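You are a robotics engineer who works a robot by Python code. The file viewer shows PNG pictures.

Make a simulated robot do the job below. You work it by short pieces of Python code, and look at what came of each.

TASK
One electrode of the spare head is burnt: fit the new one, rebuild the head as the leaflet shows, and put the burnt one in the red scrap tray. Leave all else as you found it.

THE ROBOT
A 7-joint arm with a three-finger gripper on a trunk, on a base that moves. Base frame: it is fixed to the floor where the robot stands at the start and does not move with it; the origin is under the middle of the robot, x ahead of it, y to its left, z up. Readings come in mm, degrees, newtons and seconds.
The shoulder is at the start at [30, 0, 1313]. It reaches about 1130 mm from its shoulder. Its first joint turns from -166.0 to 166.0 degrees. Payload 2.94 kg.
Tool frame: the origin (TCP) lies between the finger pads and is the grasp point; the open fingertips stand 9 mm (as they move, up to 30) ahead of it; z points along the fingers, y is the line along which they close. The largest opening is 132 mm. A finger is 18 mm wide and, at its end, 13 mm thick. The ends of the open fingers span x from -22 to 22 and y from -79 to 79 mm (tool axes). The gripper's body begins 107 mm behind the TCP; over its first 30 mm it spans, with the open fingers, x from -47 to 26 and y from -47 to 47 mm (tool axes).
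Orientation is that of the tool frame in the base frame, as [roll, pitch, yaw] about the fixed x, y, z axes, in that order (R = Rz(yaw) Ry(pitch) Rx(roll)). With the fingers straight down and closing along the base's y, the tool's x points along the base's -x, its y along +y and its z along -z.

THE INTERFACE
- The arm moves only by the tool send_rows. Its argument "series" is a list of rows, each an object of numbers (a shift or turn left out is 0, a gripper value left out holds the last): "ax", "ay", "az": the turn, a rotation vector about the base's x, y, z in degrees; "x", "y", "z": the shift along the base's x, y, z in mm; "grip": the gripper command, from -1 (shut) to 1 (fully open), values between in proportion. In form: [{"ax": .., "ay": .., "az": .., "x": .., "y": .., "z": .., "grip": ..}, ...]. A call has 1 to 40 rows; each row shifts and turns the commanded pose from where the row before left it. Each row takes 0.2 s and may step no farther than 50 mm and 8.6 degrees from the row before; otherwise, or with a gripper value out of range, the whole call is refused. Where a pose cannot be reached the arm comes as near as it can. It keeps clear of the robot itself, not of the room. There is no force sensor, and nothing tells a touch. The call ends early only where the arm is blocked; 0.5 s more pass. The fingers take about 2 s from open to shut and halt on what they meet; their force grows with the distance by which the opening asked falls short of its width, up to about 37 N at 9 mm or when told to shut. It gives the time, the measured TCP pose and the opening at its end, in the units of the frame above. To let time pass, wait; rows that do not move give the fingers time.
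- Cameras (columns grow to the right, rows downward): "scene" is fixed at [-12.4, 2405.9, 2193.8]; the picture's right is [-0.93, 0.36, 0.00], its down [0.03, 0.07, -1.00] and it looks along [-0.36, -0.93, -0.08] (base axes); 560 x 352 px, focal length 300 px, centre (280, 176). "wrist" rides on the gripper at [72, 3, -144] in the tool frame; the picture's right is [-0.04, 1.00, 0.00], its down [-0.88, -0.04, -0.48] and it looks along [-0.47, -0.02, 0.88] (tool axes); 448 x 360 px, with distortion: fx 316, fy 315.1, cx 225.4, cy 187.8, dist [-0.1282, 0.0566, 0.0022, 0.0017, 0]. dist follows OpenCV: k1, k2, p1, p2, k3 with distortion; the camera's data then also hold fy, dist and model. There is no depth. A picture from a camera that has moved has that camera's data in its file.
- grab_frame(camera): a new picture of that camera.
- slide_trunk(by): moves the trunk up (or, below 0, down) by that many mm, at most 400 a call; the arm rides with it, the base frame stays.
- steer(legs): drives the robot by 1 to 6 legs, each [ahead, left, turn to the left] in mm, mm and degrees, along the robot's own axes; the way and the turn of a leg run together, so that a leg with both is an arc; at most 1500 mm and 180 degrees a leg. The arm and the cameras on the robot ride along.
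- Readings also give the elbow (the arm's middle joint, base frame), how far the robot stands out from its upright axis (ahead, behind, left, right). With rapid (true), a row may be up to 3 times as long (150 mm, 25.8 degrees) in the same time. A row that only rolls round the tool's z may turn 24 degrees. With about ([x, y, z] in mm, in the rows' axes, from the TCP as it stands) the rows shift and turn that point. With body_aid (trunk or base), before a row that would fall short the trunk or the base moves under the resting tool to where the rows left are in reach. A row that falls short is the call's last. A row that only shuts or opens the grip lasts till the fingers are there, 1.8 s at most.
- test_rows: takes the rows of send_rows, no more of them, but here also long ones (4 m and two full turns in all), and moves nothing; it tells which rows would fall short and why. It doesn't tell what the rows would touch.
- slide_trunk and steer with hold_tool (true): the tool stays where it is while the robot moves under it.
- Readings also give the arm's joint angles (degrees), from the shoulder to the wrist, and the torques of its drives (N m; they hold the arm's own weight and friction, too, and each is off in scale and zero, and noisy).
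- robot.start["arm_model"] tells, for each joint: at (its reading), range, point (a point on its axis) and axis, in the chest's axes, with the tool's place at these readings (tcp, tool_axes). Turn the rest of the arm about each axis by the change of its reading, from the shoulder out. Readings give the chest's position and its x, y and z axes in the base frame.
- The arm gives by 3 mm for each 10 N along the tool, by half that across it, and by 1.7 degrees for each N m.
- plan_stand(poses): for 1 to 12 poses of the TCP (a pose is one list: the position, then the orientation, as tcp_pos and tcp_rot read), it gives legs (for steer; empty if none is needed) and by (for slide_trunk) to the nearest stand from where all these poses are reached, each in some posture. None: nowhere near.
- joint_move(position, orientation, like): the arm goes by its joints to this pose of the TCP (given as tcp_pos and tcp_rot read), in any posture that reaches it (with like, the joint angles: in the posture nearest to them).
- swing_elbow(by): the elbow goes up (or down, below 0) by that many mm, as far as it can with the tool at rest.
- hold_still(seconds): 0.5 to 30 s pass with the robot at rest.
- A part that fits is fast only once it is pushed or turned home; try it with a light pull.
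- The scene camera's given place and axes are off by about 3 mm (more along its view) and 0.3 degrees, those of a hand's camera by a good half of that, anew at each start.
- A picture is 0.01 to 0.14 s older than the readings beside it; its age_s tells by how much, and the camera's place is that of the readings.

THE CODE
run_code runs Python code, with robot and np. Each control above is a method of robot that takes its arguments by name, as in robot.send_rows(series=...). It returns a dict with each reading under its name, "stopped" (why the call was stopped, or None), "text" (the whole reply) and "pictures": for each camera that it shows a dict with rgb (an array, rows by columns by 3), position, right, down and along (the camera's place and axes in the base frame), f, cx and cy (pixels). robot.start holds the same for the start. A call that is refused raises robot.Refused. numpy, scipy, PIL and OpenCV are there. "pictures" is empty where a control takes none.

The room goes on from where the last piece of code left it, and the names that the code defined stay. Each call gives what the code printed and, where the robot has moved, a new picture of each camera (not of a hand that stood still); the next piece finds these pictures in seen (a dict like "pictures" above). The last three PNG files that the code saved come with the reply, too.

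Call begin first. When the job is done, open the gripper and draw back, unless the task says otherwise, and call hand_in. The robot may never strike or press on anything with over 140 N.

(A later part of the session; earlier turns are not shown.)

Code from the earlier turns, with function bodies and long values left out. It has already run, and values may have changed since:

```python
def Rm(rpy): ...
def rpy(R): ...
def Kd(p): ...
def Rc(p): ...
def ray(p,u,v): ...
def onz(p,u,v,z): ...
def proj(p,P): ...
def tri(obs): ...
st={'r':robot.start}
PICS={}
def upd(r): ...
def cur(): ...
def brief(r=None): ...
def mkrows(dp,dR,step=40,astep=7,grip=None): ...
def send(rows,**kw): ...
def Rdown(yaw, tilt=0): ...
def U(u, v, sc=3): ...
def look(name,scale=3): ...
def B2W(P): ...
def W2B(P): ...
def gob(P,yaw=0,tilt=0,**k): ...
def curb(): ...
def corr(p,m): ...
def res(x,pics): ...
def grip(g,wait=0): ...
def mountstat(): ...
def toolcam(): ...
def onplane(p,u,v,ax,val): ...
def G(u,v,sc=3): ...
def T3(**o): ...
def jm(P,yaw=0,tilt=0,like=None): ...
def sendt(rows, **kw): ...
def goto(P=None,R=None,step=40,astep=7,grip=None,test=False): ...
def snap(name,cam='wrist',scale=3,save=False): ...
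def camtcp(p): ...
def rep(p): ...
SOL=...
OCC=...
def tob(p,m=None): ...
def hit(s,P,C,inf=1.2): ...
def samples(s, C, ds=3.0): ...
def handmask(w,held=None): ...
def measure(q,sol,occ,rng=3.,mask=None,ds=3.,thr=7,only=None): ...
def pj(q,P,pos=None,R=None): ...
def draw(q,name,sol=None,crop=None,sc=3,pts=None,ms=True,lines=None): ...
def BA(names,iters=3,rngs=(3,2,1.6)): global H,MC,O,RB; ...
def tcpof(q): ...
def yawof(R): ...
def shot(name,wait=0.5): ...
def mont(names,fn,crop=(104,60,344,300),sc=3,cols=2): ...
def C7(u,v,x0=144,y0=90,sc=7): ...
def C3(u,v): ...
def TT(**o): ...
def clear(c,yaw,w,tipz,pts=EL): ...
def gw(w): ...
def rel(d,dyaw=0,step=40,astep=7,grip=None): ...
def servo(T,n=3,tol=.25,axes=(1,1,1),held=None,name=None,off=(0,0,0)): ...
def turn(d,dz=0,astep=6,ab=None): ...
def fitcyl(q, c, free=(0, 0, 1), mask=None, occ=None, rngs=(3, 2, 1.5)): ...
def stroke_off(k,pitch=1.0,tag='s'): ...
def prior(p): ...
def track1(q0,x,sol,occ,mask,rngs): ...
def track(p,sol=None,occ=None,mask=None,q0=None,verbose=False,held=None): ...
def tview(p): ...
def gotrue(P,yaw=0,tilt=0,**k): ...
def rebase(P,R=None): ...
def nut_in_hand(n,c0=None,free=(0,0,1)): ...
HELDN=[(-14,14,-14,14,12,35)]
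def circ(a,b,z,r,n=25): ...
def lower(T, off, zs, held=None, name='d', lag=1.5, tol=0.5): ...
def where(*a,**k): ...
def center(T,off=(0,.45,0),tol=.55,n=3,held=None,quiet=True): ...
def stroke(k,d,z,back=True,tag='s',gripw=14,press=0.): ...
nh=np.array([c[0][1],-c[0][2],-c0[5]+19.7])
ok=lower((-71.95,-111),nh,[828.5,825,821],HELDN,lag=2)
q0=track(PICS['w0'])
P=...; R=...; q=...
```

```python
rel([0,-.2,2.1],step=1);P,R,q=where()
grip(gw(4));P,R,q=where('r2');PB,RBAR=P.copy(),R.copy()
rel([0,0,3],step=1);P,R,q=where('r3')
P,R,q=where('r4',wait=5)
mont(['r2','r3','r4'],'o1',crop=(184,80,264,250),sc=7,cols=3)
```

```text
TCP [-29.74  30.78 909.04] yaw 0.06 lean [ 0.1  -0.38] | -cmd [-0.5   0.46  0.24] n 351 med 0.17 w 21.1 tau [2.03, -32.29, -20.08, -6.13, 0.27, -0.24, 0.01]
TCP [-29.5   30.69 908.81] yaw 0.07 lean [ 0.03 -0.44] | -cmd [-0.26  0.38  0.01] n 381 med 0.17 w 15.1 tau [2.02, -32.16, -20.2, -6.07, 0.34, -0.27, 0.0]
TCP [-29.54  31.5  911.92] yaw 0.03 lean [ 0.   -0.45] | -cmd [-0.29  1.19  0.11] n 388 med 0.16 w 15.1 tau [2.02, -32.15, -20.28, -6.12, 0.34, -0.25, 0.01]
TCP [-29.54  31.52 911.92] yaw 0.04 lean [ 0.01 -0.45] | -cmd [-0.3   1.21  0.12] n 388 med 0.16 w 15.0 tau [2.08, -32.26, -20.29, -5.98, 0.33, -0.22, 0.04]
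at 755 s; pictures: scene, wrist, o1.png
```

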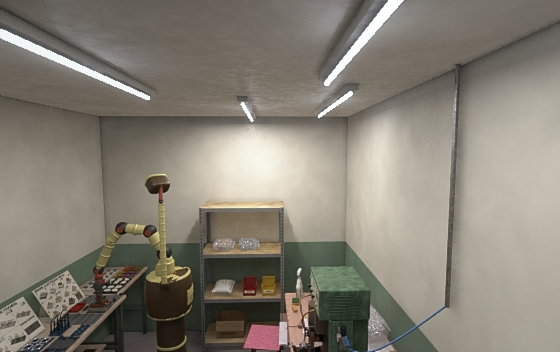

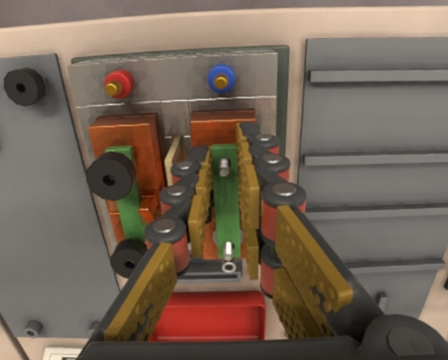

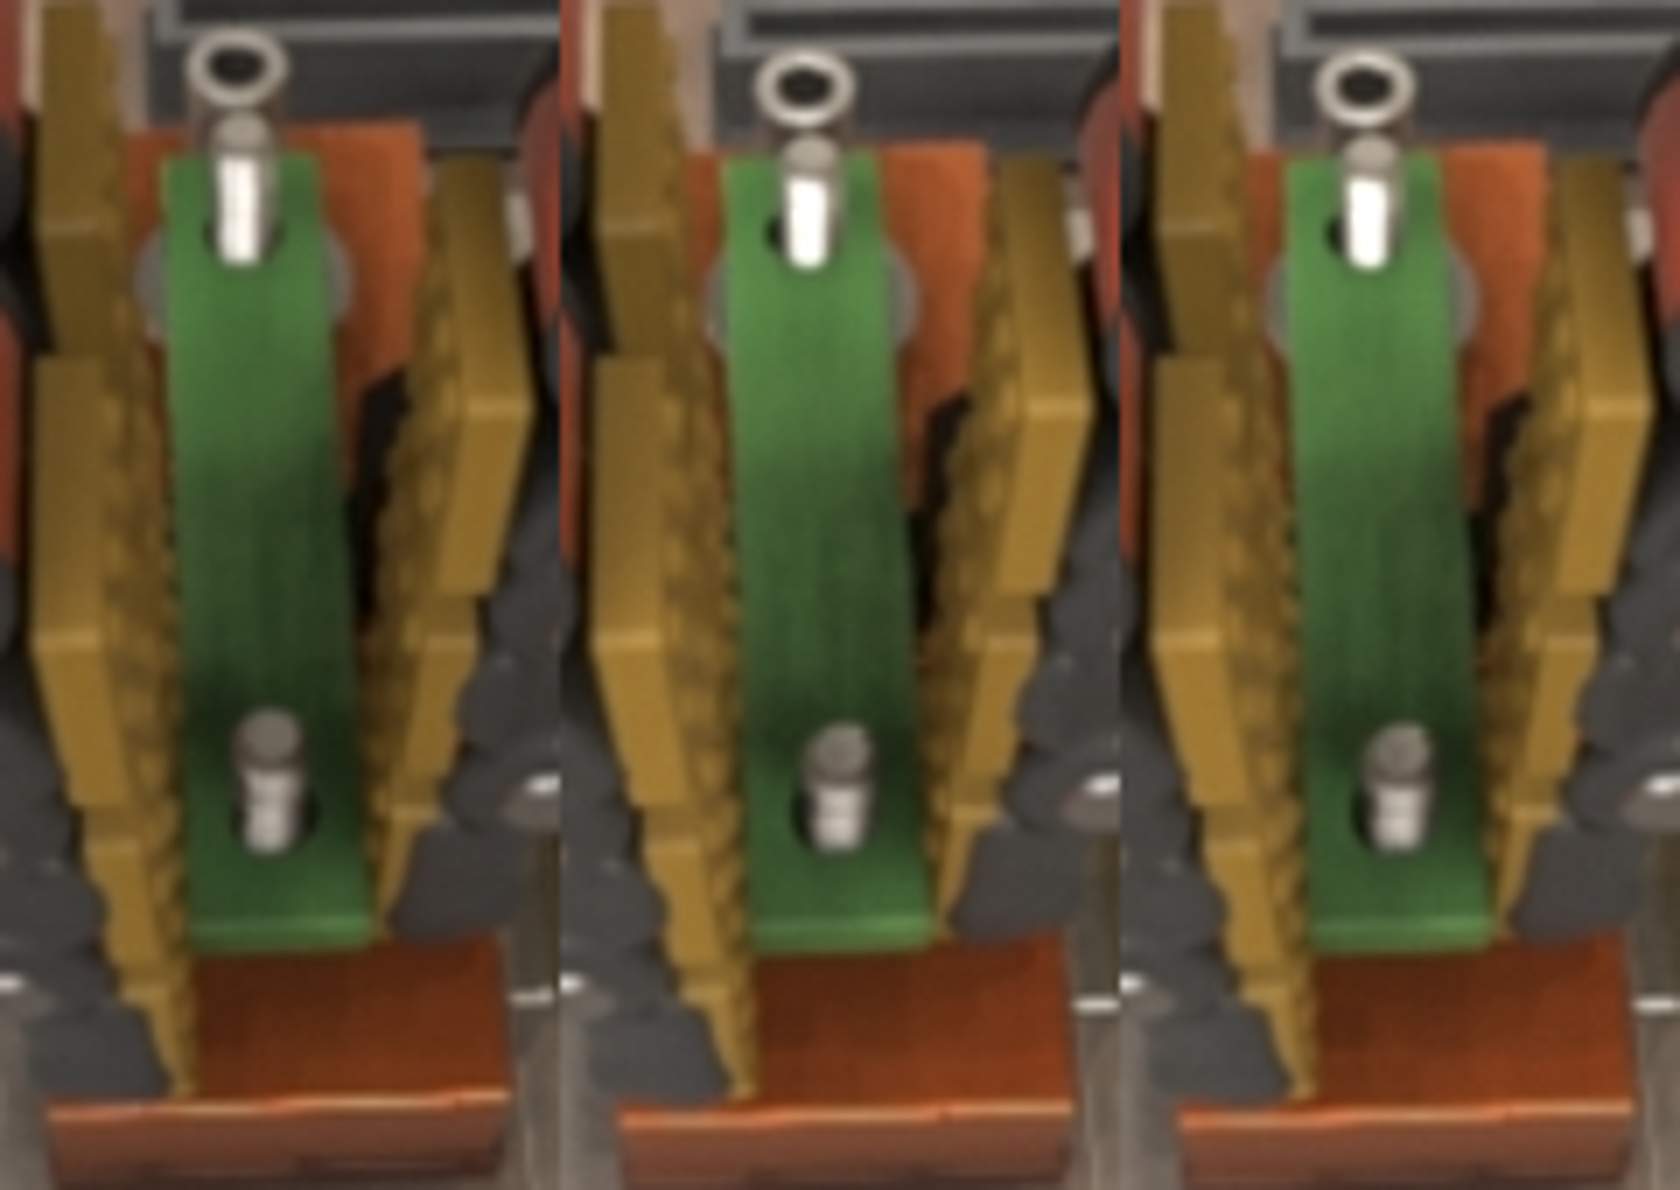

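```python
HELDB=[(-72,13,-9,9,18,29)]
for i in range(7):
    e=np.array([-29.3,30.75,0])-P;e[2]=0
    rel(np.clip(e*.7,-.7,.7)+[0,0,3.2],step=1.2);P,R,q=where('t%d'%i,held=HELDB)
    if q['w']<14 or P[2]-W2B(st['P'])[2]<-1.6:print('stop');break
mont(['t%d'%j for j in (max(0,i-4),max(0,i-2),i)],'o1',crop=(184,80,264,250),sc=7,cols=3)
```

```text
TCP [-28.73  30.4  914.93] yaw 0.03 lean [-0.07 -0.42] | -cmd [ 0.34  0.62 -0.07] n 395 med 0.15 w 15.0 tau [2.32, -32.3, -20.48, -6.49, 0.28, -0.43, -0.01]
TCP [-28.72  30.38 918.61] yaw 0.06 lean [-0.05 -0.41] | -cmd [0.75 0.35 0.41] n 409 med 0.14 w 15.0 tau [2.26, -32.18, -20.28, -6.35, 0.27, -0.4, 0.0]
TCP [-28.82  30.39 921.57] yaw 0.05 lean [ 0.02 -0.42] | -cmd [1.05 0.1  0.17] n 418 med 0.14 w 15.0 tau [2.2, -31.97, -20.31, -6.25, 0.31, -0.36, 0.03]
TCP [-29.79  30.38 924.89] yaw 0.04 lean [-0.   -0.41] | -cmd [ 0.42 -0.16  0.29] n 427 med 0.14 w 15.0 tau [2.18, -31.97, -20.26, -6.37, 0.35, -0.26, 0.0]
TCP [-29.66  31.36 927.63] yaw 0.07 lean [ 0.01 -0.43] | -cmd [ 0.2   0.56 -0.18] n 432 med 0.13 w 15.0 tau [2.08, -32.04, -20.28, -6.16, 0.32, -0.24, 0.02]
TCP [-29.48  31.24 931.31] yaw 0.06 lean [ 0.01 -0.42] | -cmd [0.13 0.87 0.31] n 436 med 0.14 w 15.0 tau [2.09, -31.88, -20.38, -6.33, 0.35, -0.23, 0.02]
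TCP [-29.54  30.1  934.75] yaw 0.06 lean [ 0.02 -0.42] | -cmd [-0.05  0.07  0.55] n 442 med 0.15 w 15.0 tau [2.04, -32.34, -20.22, -6.16, 0.35, -0.32, -0.01]
at 765 s; pictures: scene, wrist, o1.png
```

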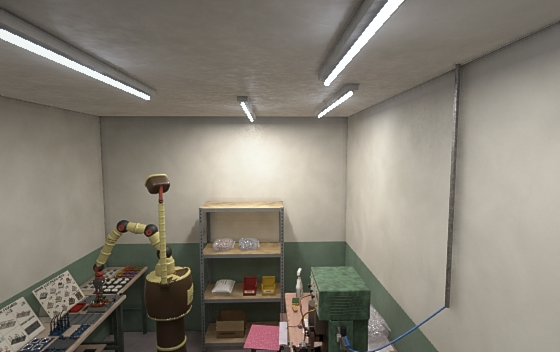

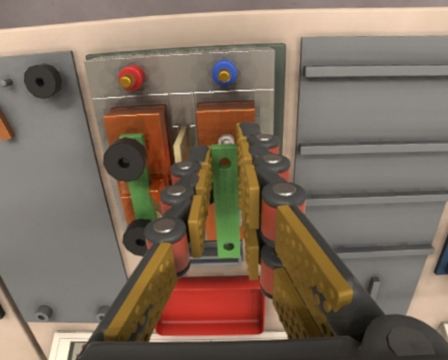

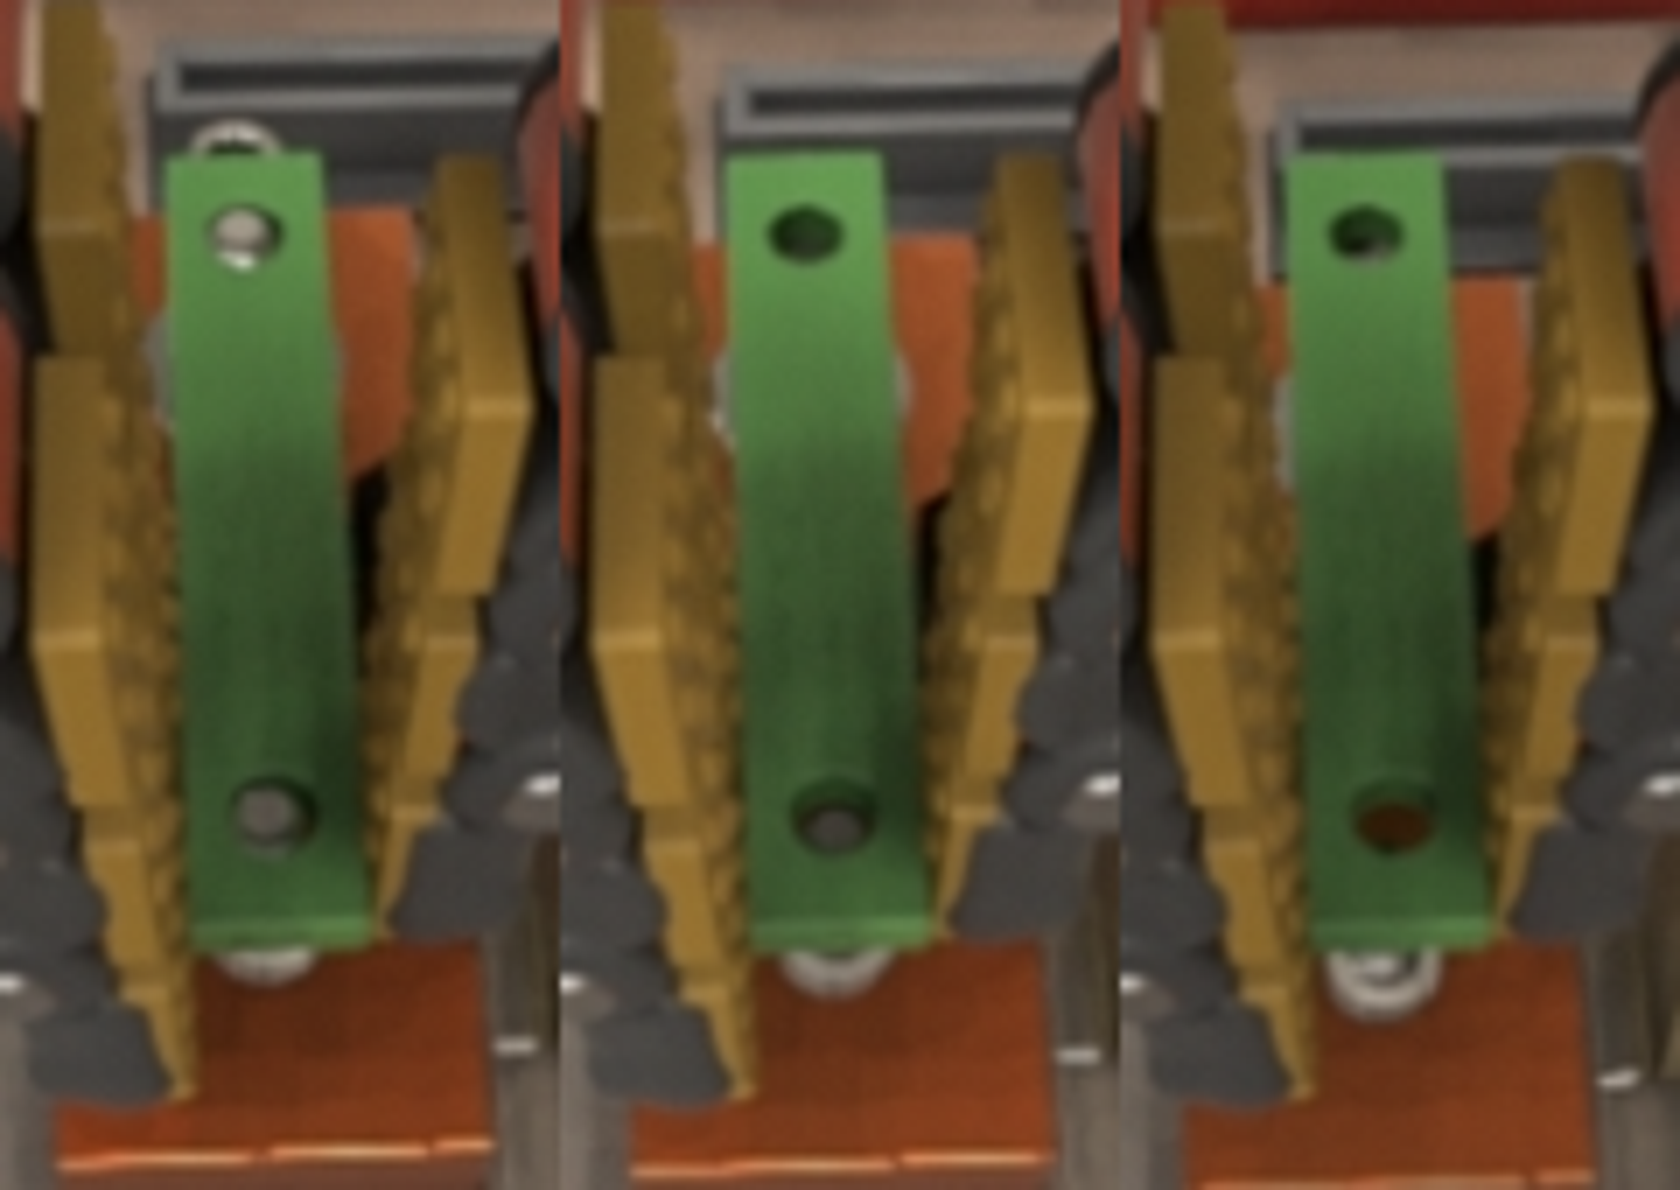

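```python
rel([0,4,8],step=4);rel([0,6,30],step=10)
OCC.pop('barL')
gob([-2.1,175,975],-90,0,step=25,astep=6)
gob([-2.1,175,890],-90,0,step=15)
P,R,q=where('u0',held=HELDB)
def boxlines(s):
    a0,a1,b0,b1,z0,z1=s[1:]
    f=lambda z:[[a0,b0,z],[a1,b0,z],[a1,b1,z],[a0,b1,z],[a0,b0,z]]
    def dens(L):
        L=np.array(L,float);return np.vstack([np.linspace(L[i],L[i+1],12) for i in range(len(L)-1)])
    return [dens(f(z1))]
draw(q,'o1',lines=sum([boxlines(SOL[k]) for k in('r1','r2','r3')],[]))
```

```text
TCP [ -2.97 174.29 890.38] yaw -89.87 lean [-0.25 -0.13] | -cmd [-0.87 -0.71  0.38] n 158 med 0.17 w 15.0 tau [2.09, -35.65, -20.99, -6.61, 0.31, -0.3, 0.01]
at 773 s; pictures: scene, wrist, o1.png
```

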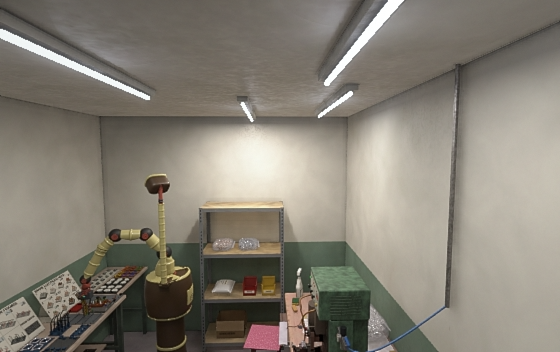

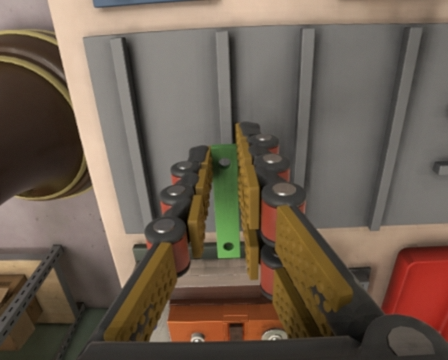

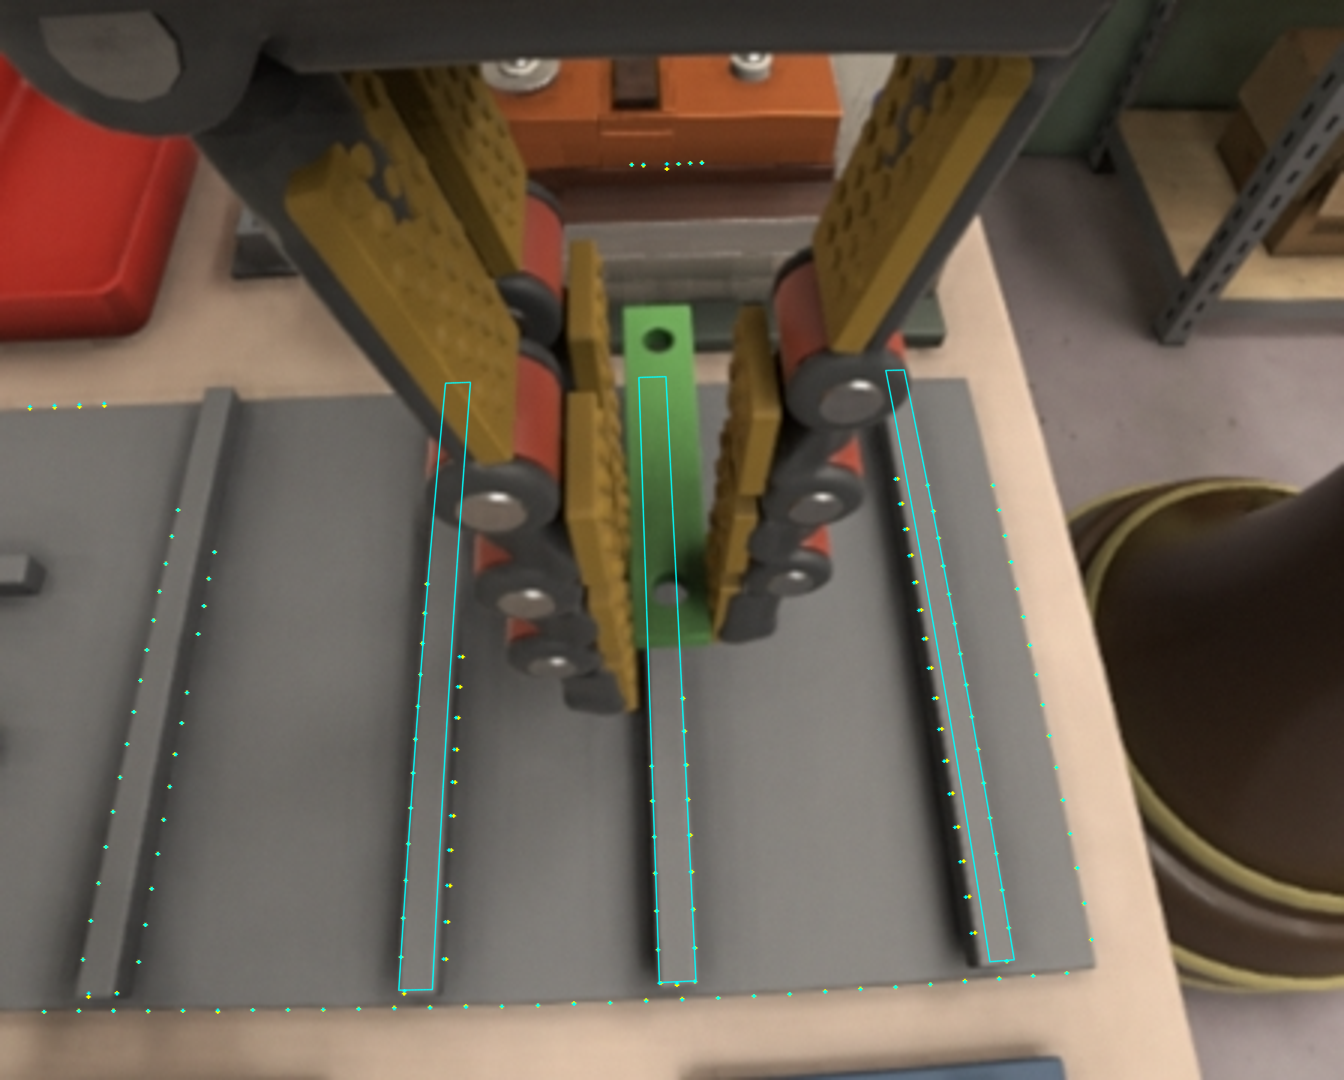

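```python
bh=np.array([-29,.25,26.6])
lower((-2.1,146),bh,[842,834,831.5,830,829],HELDB,lag=3)
mont(['d3','d4'],'o1',crop=(164,80,284,280),sc=6,cols=2)
```

```text
want z 842 at [ -2.31 146.33 842.56] w 15.0 tau [2.12, -36.01, -20.85, -6.52] n 136
want z 834 at [ -1.36 146.17 834.12] w 15.0 tau [1.96, -35.64, -21.1, -6.62] n 125
want z 831.5 at [ -2.   146.48 830.49] w 15.0 tau [2.02, -35.44, -21.09, -6.91] n 121
want z 830 at [ -2.85 146.46 830.47] w 15.0 tau [2.13, -36.02, -20.78, -6.44] n 122
want z 829 at [ -1.79 145.5  829.76] w 15.0 tau [2.42, -34.05, -20.07, -6.46] n 122
at 779 s; pictures: scene, wrist, o1.png
```

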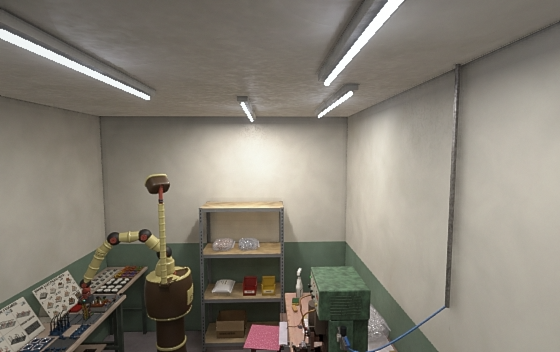

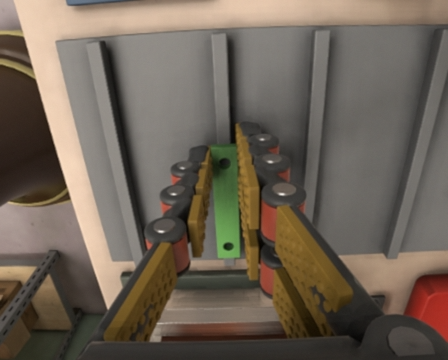

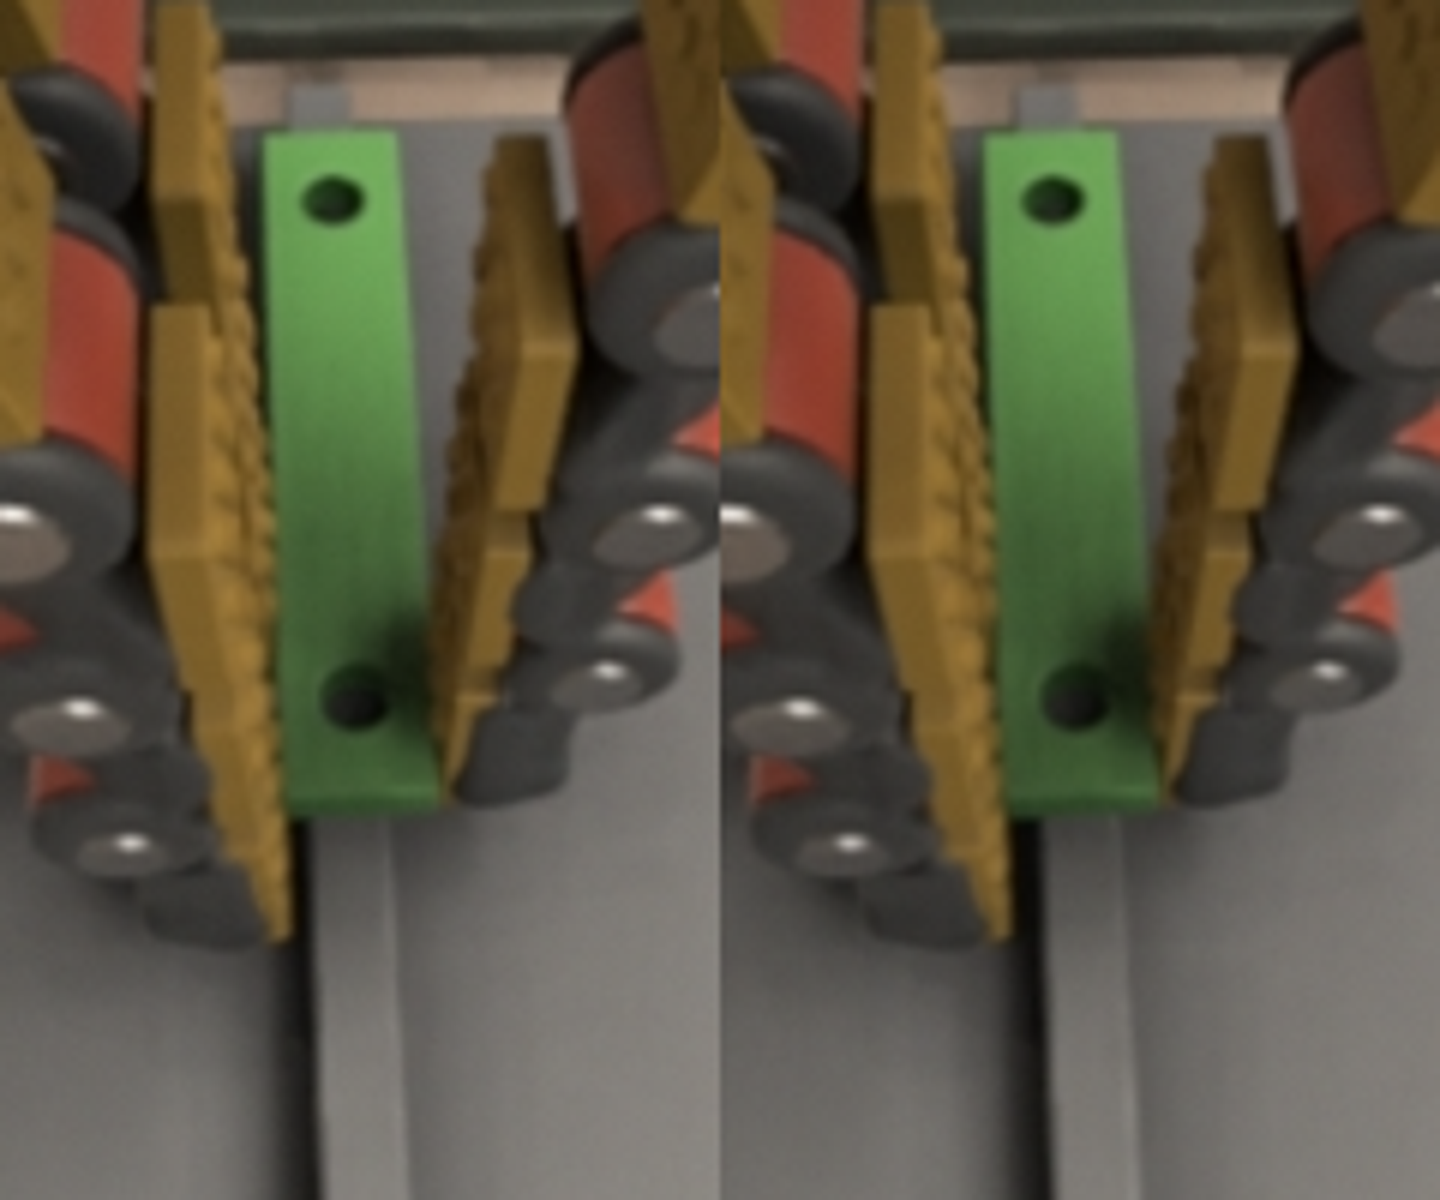

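```python
rel([0,0,.5]);grip(gw(22));P,R,q=where('u1',held=HELDB);PPARK,RPARK=P.copy(),R.copy()
rel([0,0,30],step=8);where('u2',held=HELDB)
OCC['barpark']=['box',-10,6,105,187,829.5,835.5]
rel([0,0,90]);grip(1)
gob([0,40,975],-90,0);P,R,q=where();rebase(P,R)
gob([0,31,945],-90,-20);where('x0')
gob([0,40,975],-90,0);gob([-10,25,975],0,0);gob([-55,25,930],0,30);where('x1');gob([-10,25,975],0,0)
mont(['u1','u2'],'o1',crop=(164,80,284,280),sc=5,cols=2)
mont(['x0'],'o2',crop=(144,100,304,260),sc=8,cols=1);mont(['x1'],'o3',crop=(144,100,304,260),sc=8,cols=1)
```

```text
TCP [ -1.84 174.4  856.43] yaw -89.93 lean [-0.35 -0.25] | -cmd [-0.29 -0.13  0.9 ] n 126 med 0.16 w 22.2 tau [2.01, -35.86, -20.66, -6.48, 0.33, -0.26, 0.02]
TCP [ -3.07 174.74 886.15] yaw -89.93 lean [-0.29 -0.21] | -cmd [-1.53  0.22  0.61] n 161 med 0.18 w 22.2 tau [2.11, -35.54, -20.98, -6.84, 0.3, -0.3, 0.02]
TCP [ -2.5   40.75 977.38] yaw -89.91 lean [-0.41 -0.09] | -cmd [-2.5   0.75  2.38] n 576 med 0.13 w 131.9 tau [1.41, -32.87, -21.41, -7.51, 0.25, -0.36, 0.05]
TCP [ -0.07  30.22 943.48] yaw -89.99 lean [-0.13 19.39] | -cmd [-0.07 -0.78 -1.52] n 653 med 0.15 w 131.9 tau [2.11, -33.89, -20.91, -6.87, 0.85, 0.04, -0.1]
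TCP [-53.61  24.27 928.21] yaw -0.17 lean [28.53  0.04] | -cmd [ 1.39 -0.73 -1.79] n 602 med 0.20 w 131.9 tau [2.28, -23.86, -19.16, -4.76, 0.32, -1.33, 0.09]
at 800 s; pictures: scene, wrist, o1.png, o2.png, o3.png
```

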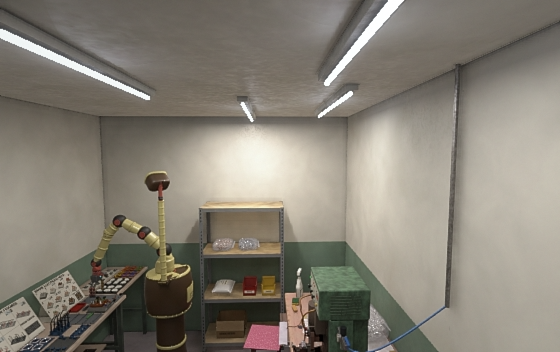

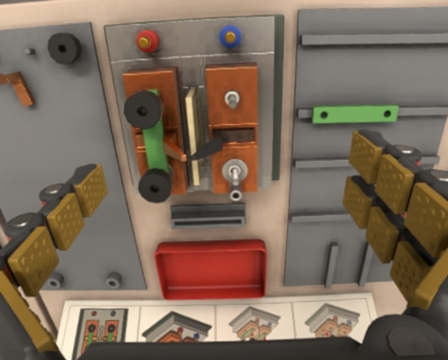

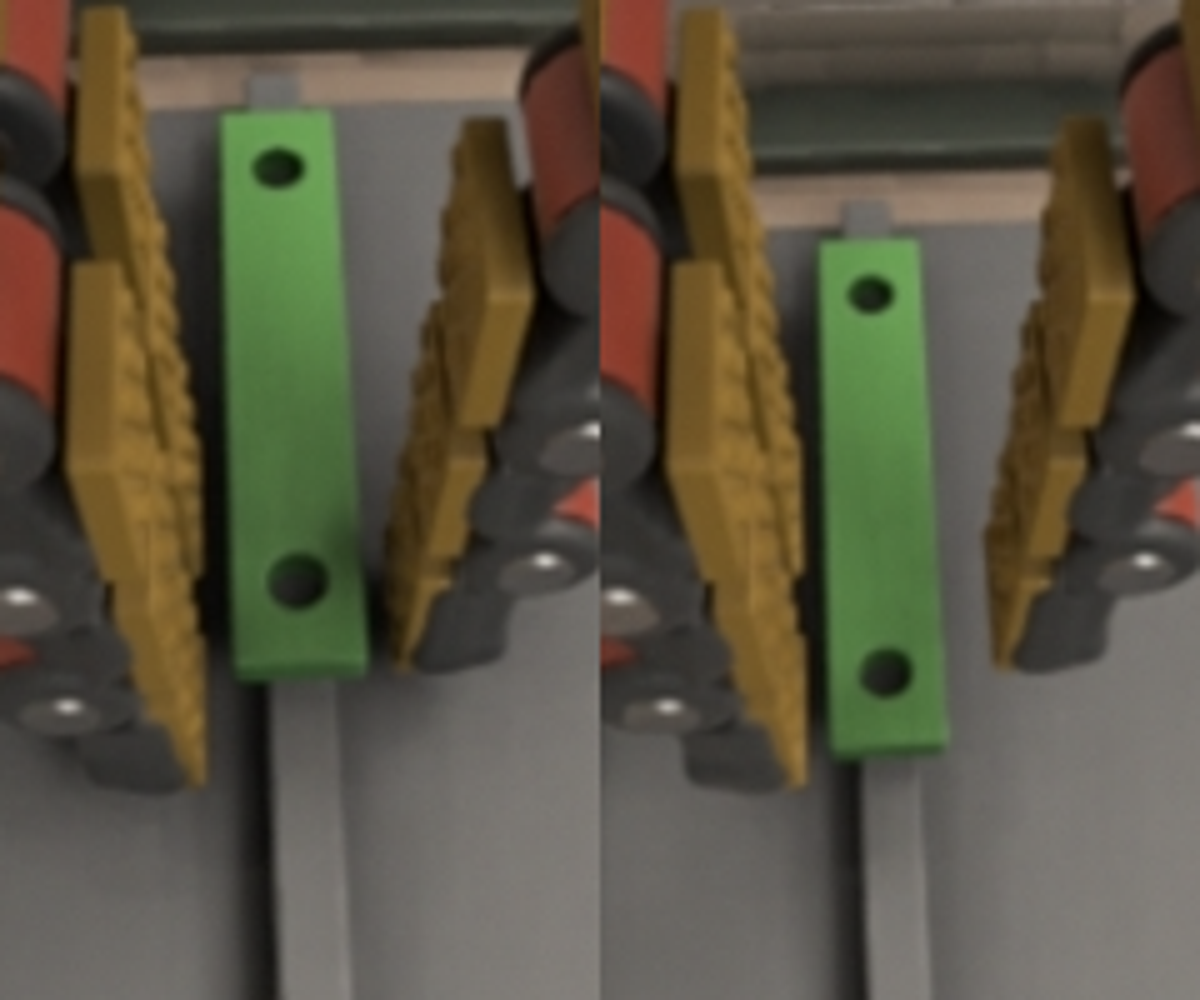

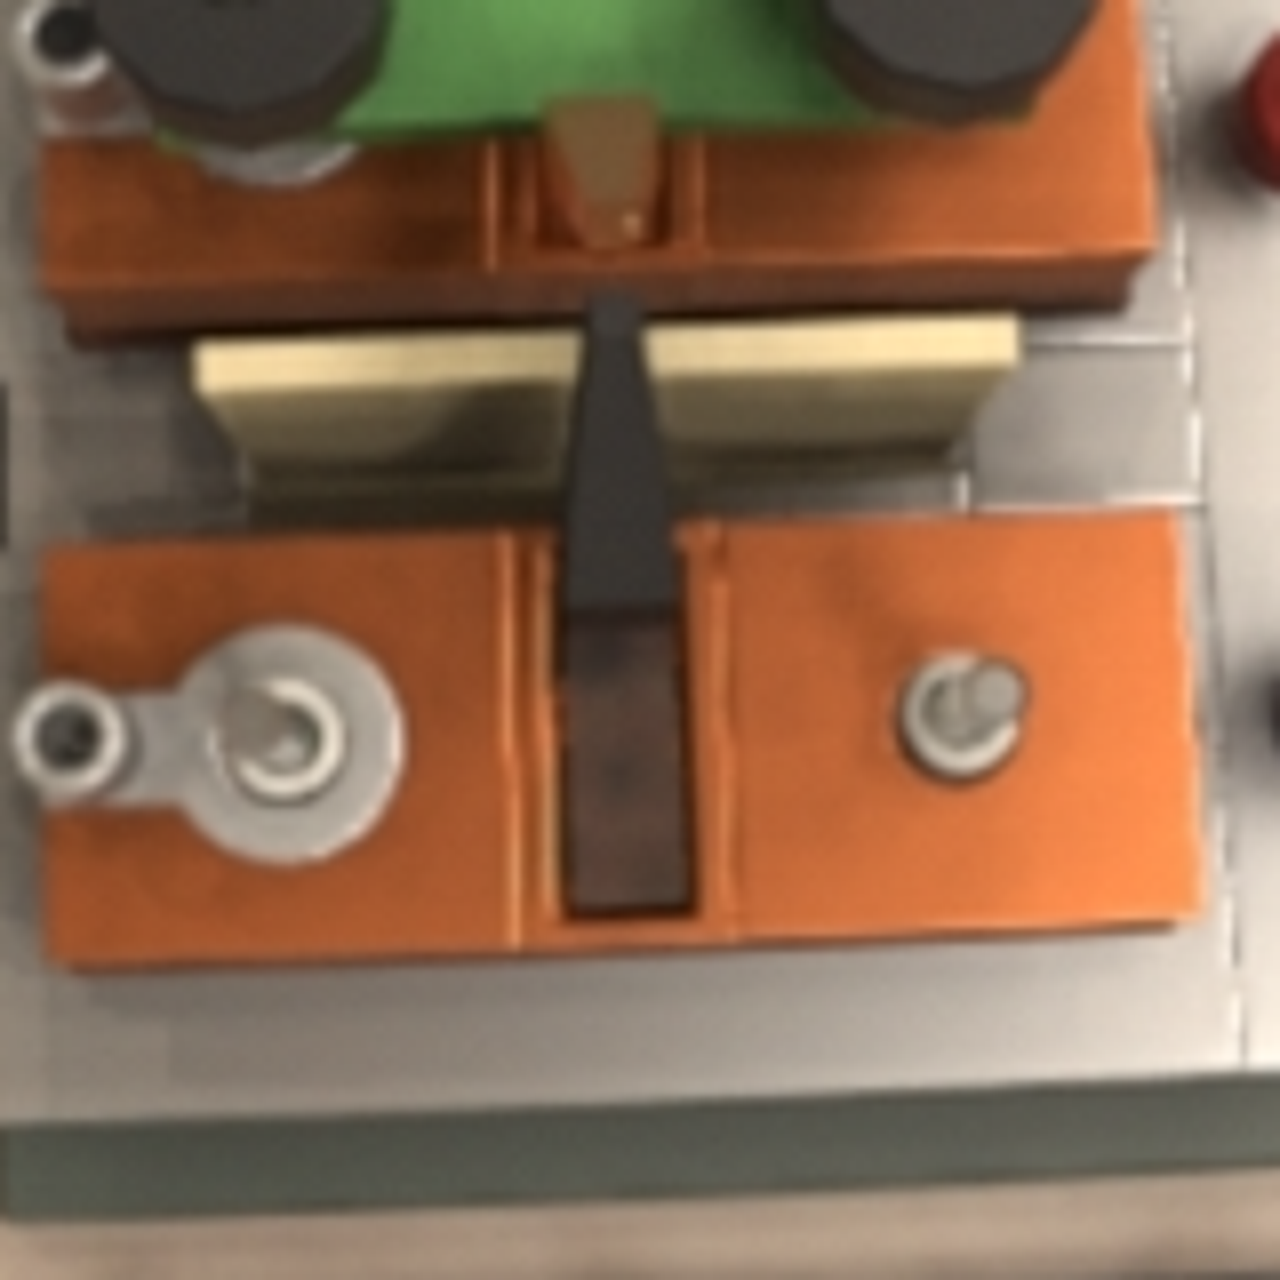

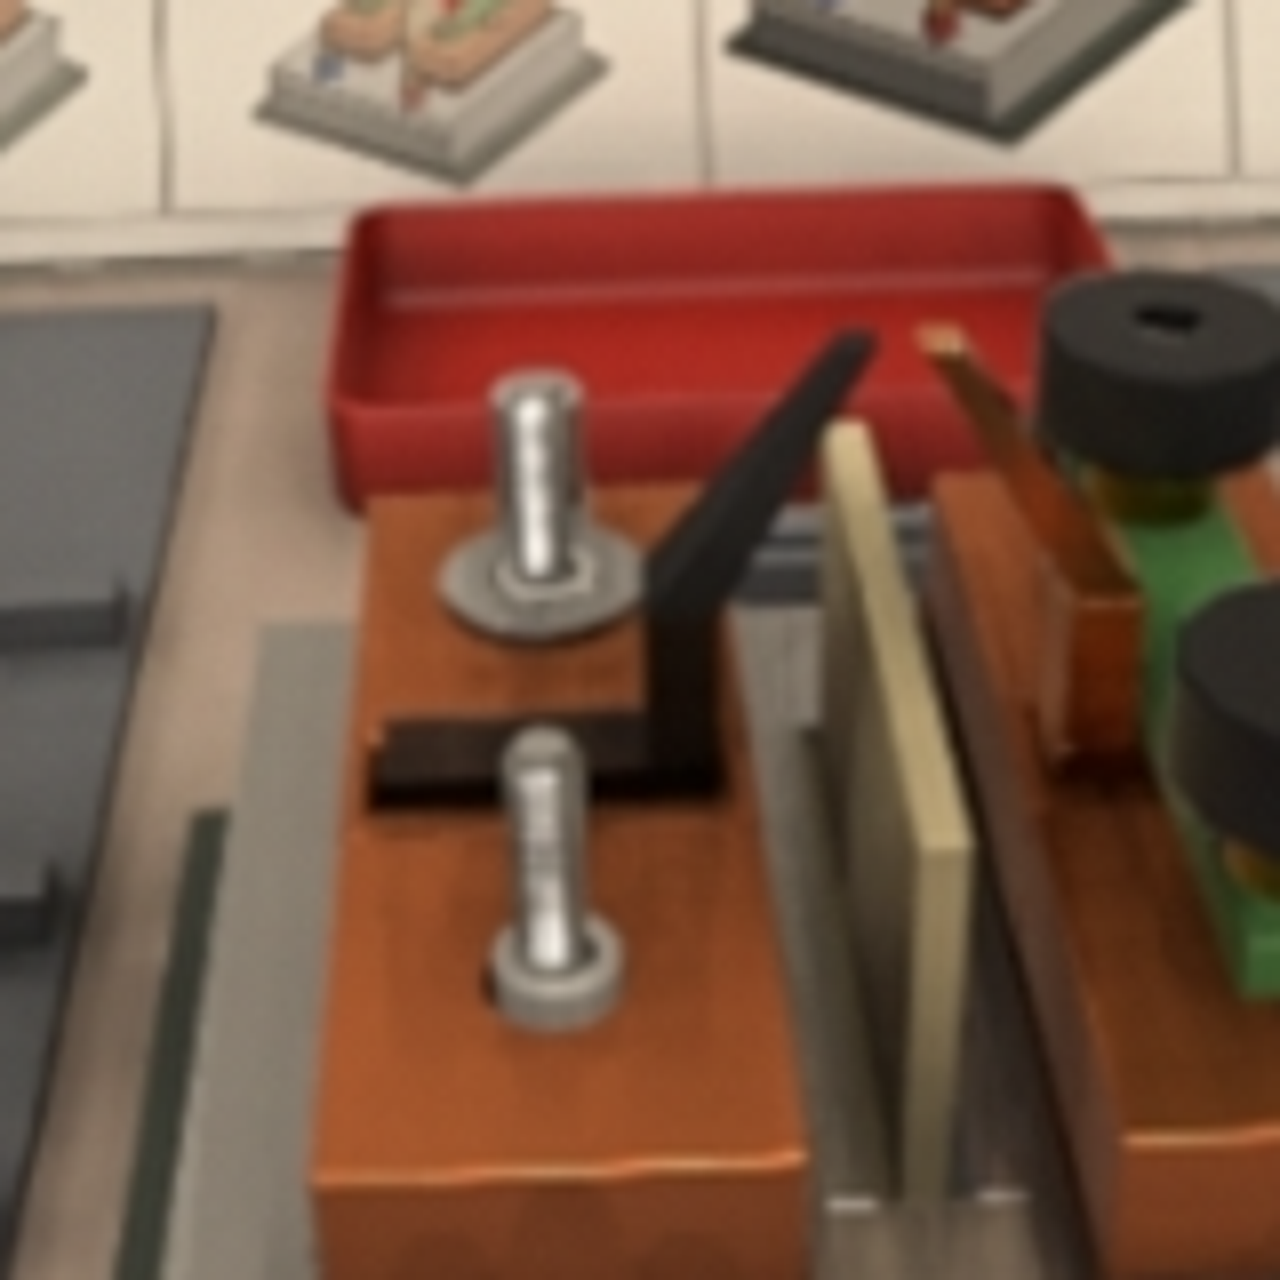

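```python
q1=track(PICS['x1']);q0=track(PICS['x0'])
c8=lambda u,v:C7(u,v,144,100,8)
for n,uv in dict(heeltop=(370,766),heelbase=(368,811),uprOutLow=(648,765),kneeOut=(648,600),kneeIn=(716,615),toe=(719,797)).items():print(n,onplane(q1,*c8(*uv),0,-5))
for n,uv in dict(tipOut=(843,343),tipIn=(878,343)).items():print(n,onplane(q1,*c8(*uv),0,-2))
for n,uv in dict(heelB=(572,908),heelF=(691,905),footB=(568,630),footF=(682,625)).items():print(n,onz(q0,*c8(*uv),882.2))
for n,uv in dict(pkB=(562,922),pkF=(699,917),pkinB=(554,552),pkinF=(690,548),lugring=(283,742),slv=(960,718)).items():print(n,onz(q0,*c8(*uv),878.8))
for n,uv in dict(kB=(567,607),kF=(673,604)).items():print(n,onz(q0,*c8(*uv),897.5))
for n,uv in dict(tB=(590,296),tF=(637,294)).items():print(n,onz(q0,*c8(*uv),922))
```

```text
heeltop [ -5.    46.89 883.28]
heelbase [ -5.    47.46 878.24]
uprOutLow [ -5.    21.93 882.13]
kneeOut [ -5.    21.62 899.76]
kneeIn [ -5.    15.74 897.94]
toe [ -5.    15.53 878.18]
tipOut [ -2.     4.86 922.36]
tipIn [ -2.     1.93 922.24]
heelB [  4.76  46.56 882.2 ]
heelF [ -5.64  46.71 882.2 ]
footB [  4.22  22.01 882.2 ]
footF [ -5.89  21.94 882.2 ]
pkB [  5.7  47.7 878.8]
pkF [ -6.45  47.74 878.8 ]
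pkinB [  5.22  14.41 878.8 ]
pkinF [ -7.07  14.49 878.8 ]
lugring [ 30.01  30.76 878.8 ]
slv [-30.69  30.9  878.8 ]
kB [  4.23  22.09 897.5 ]
kF [ -4.53  22.17 897.5 ]
tB [  1.67   2.24 922.  ]
tF [ -1.82   2.21 922.  ]
at 800 s; pictures: none, as the robot has not moved
```

```python
gob([-.65,26.5,978],-90,0);grip(gw(15.5));P,R,q=where();rebase(P,R)
gob([-.65,26.5,958],-90,0);center([-.65,26.5,958],off=(0,0,0),quiet=False,n=2,tol=.7)
rel([0,0,-22],step=5);center([-.65,26.5,936],off=(0,0,0),quiet=False,n=3,tol=.5);snap('y0')
mont(['y0'],'o1',crop=(144,100,304,280),sc=6,cols=1)
```

```text
TCP [  0.72  26.67 975.92] yaw -90.19 lean [-0.04  0.18] | -cmd [ 1.37  0.17 -2.08] n 284 med 0.12 w 15.9 tau [2.04, -34.76, -19.07, -6.48, 0.29, -0.29, 0.02]
TCP [ -1.22  26.14 957.58] yaw -90.22 lean [ 0.06 -0.43] | -cmd [-0.57 -0.36 -0.42] n 287 med 0.11 w 15.9 tau [1.95, -35.32, -19.17, -5.83, 0.31, -0.3, 0.03]
TCP [ -0.63  25.95 935.24] yaw -90.23 lean [ 0.   -0.36] | -cmd [ 0.02 -0.55 -0.76] n 274 med 0.13 w 15.9 tau [2.04, -34.95, -19.28, -6.03, 0.33, -0.24, 0.0]
TCP [ -0.58  25.95 936.48] yaw -90.22 lean [ 0.04 -0.4 ] | -cmd [ 0.08 -0.97 -0.09] n 275 med 0.13 w 15.9 tau [2.08, -35.38, -19.09, -5.65, 0.35, -0.31, 0.01]
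TCP [ -0.57  26.76 935.75] yaw -90.23 lean [ 0.06 -0.37] | -cmd [ 0.14 -0.57 -0.46] n 274 med 0.13 w 15.9 tau [2.04, -35.26, -19.07, -5.94, 0.34, -0.3, 0.0]
at 810 s; pictures: scene, wrist, o1.png
```

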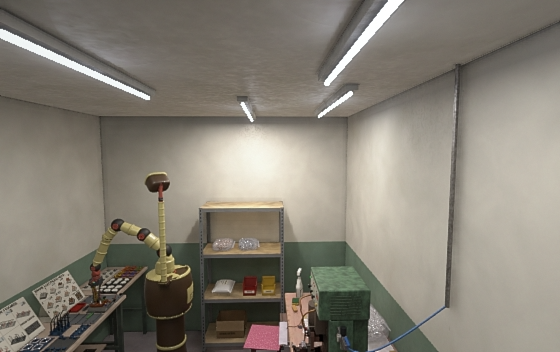

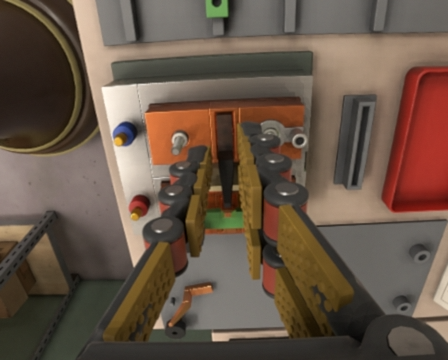

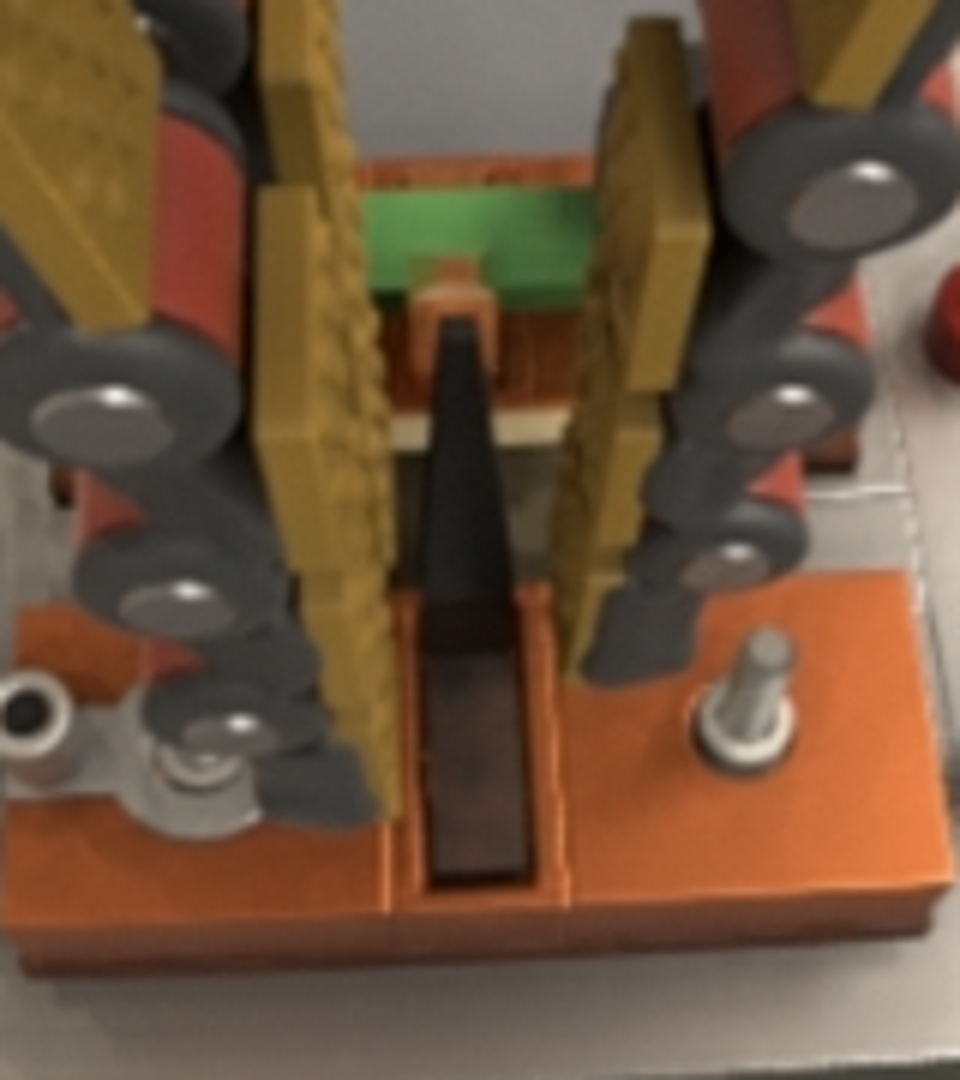

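```python
ok=lower((-.65,26.5),np.zeros(3),[926,918,913,910.5,908.7],lag=1.6)
if ok:
    snap('y1');grip(-1);P,R,q=where('y2');PE,RE=P.copy(),R.copy()
    rel([0,0,3],step=1);P,R,q=where('y3',wait=3)
    mont(['y1','y2','y3'],'o1',crop=(184,100,264,260),sc=7,cols=3)
```

```text
want z 926 at [ -1.64  26.82 927.06] w 15.9 tau [2.0, -35.2, -19.03, -5.67] n 265
want z 918 at [ -1.11  26.33 917.55] w 15.9 tau [2.03, -35.59, -19.01, -5.52] n 253
want z 913 at [ -0.09  27.09 913.74] w 15.9 tau [2.1, -35.6, -18.95, -5.71] n 261
want z 910.5 at [ -1.38  26.57 909.65] w 15.9 tau [1.96, -35.45, -19.08, -5.67] n 250
want z 908.7 at [ -1.29  26.43 908.87] w 15.9 tau [2.0, -35.72, -19.05, -5.53] n 252
TCP [ -0.8   26.32 908.98] yaw -90.25 lean [-0.01 -0.37] | -cmd [-1.16 -0.27  0.32] n 250 med 0.15 w 10.1 tau [2.3, -34.77, -18.23, -4.92, 0.26, -0.23, 0.02]
TCP [ -0.16  25.74 911.6 ] yaw -90.22 lean [-0.03 -0.47] | -cmd [-0.52 -0.85 -0.06] n 249 med 0.16 w 10.1 tau [2.34, -35.78, -19.2, -5.55, 0.25, -0.25, 0.01]
at 822 s; pictures: scene, wrist, o1.png
```

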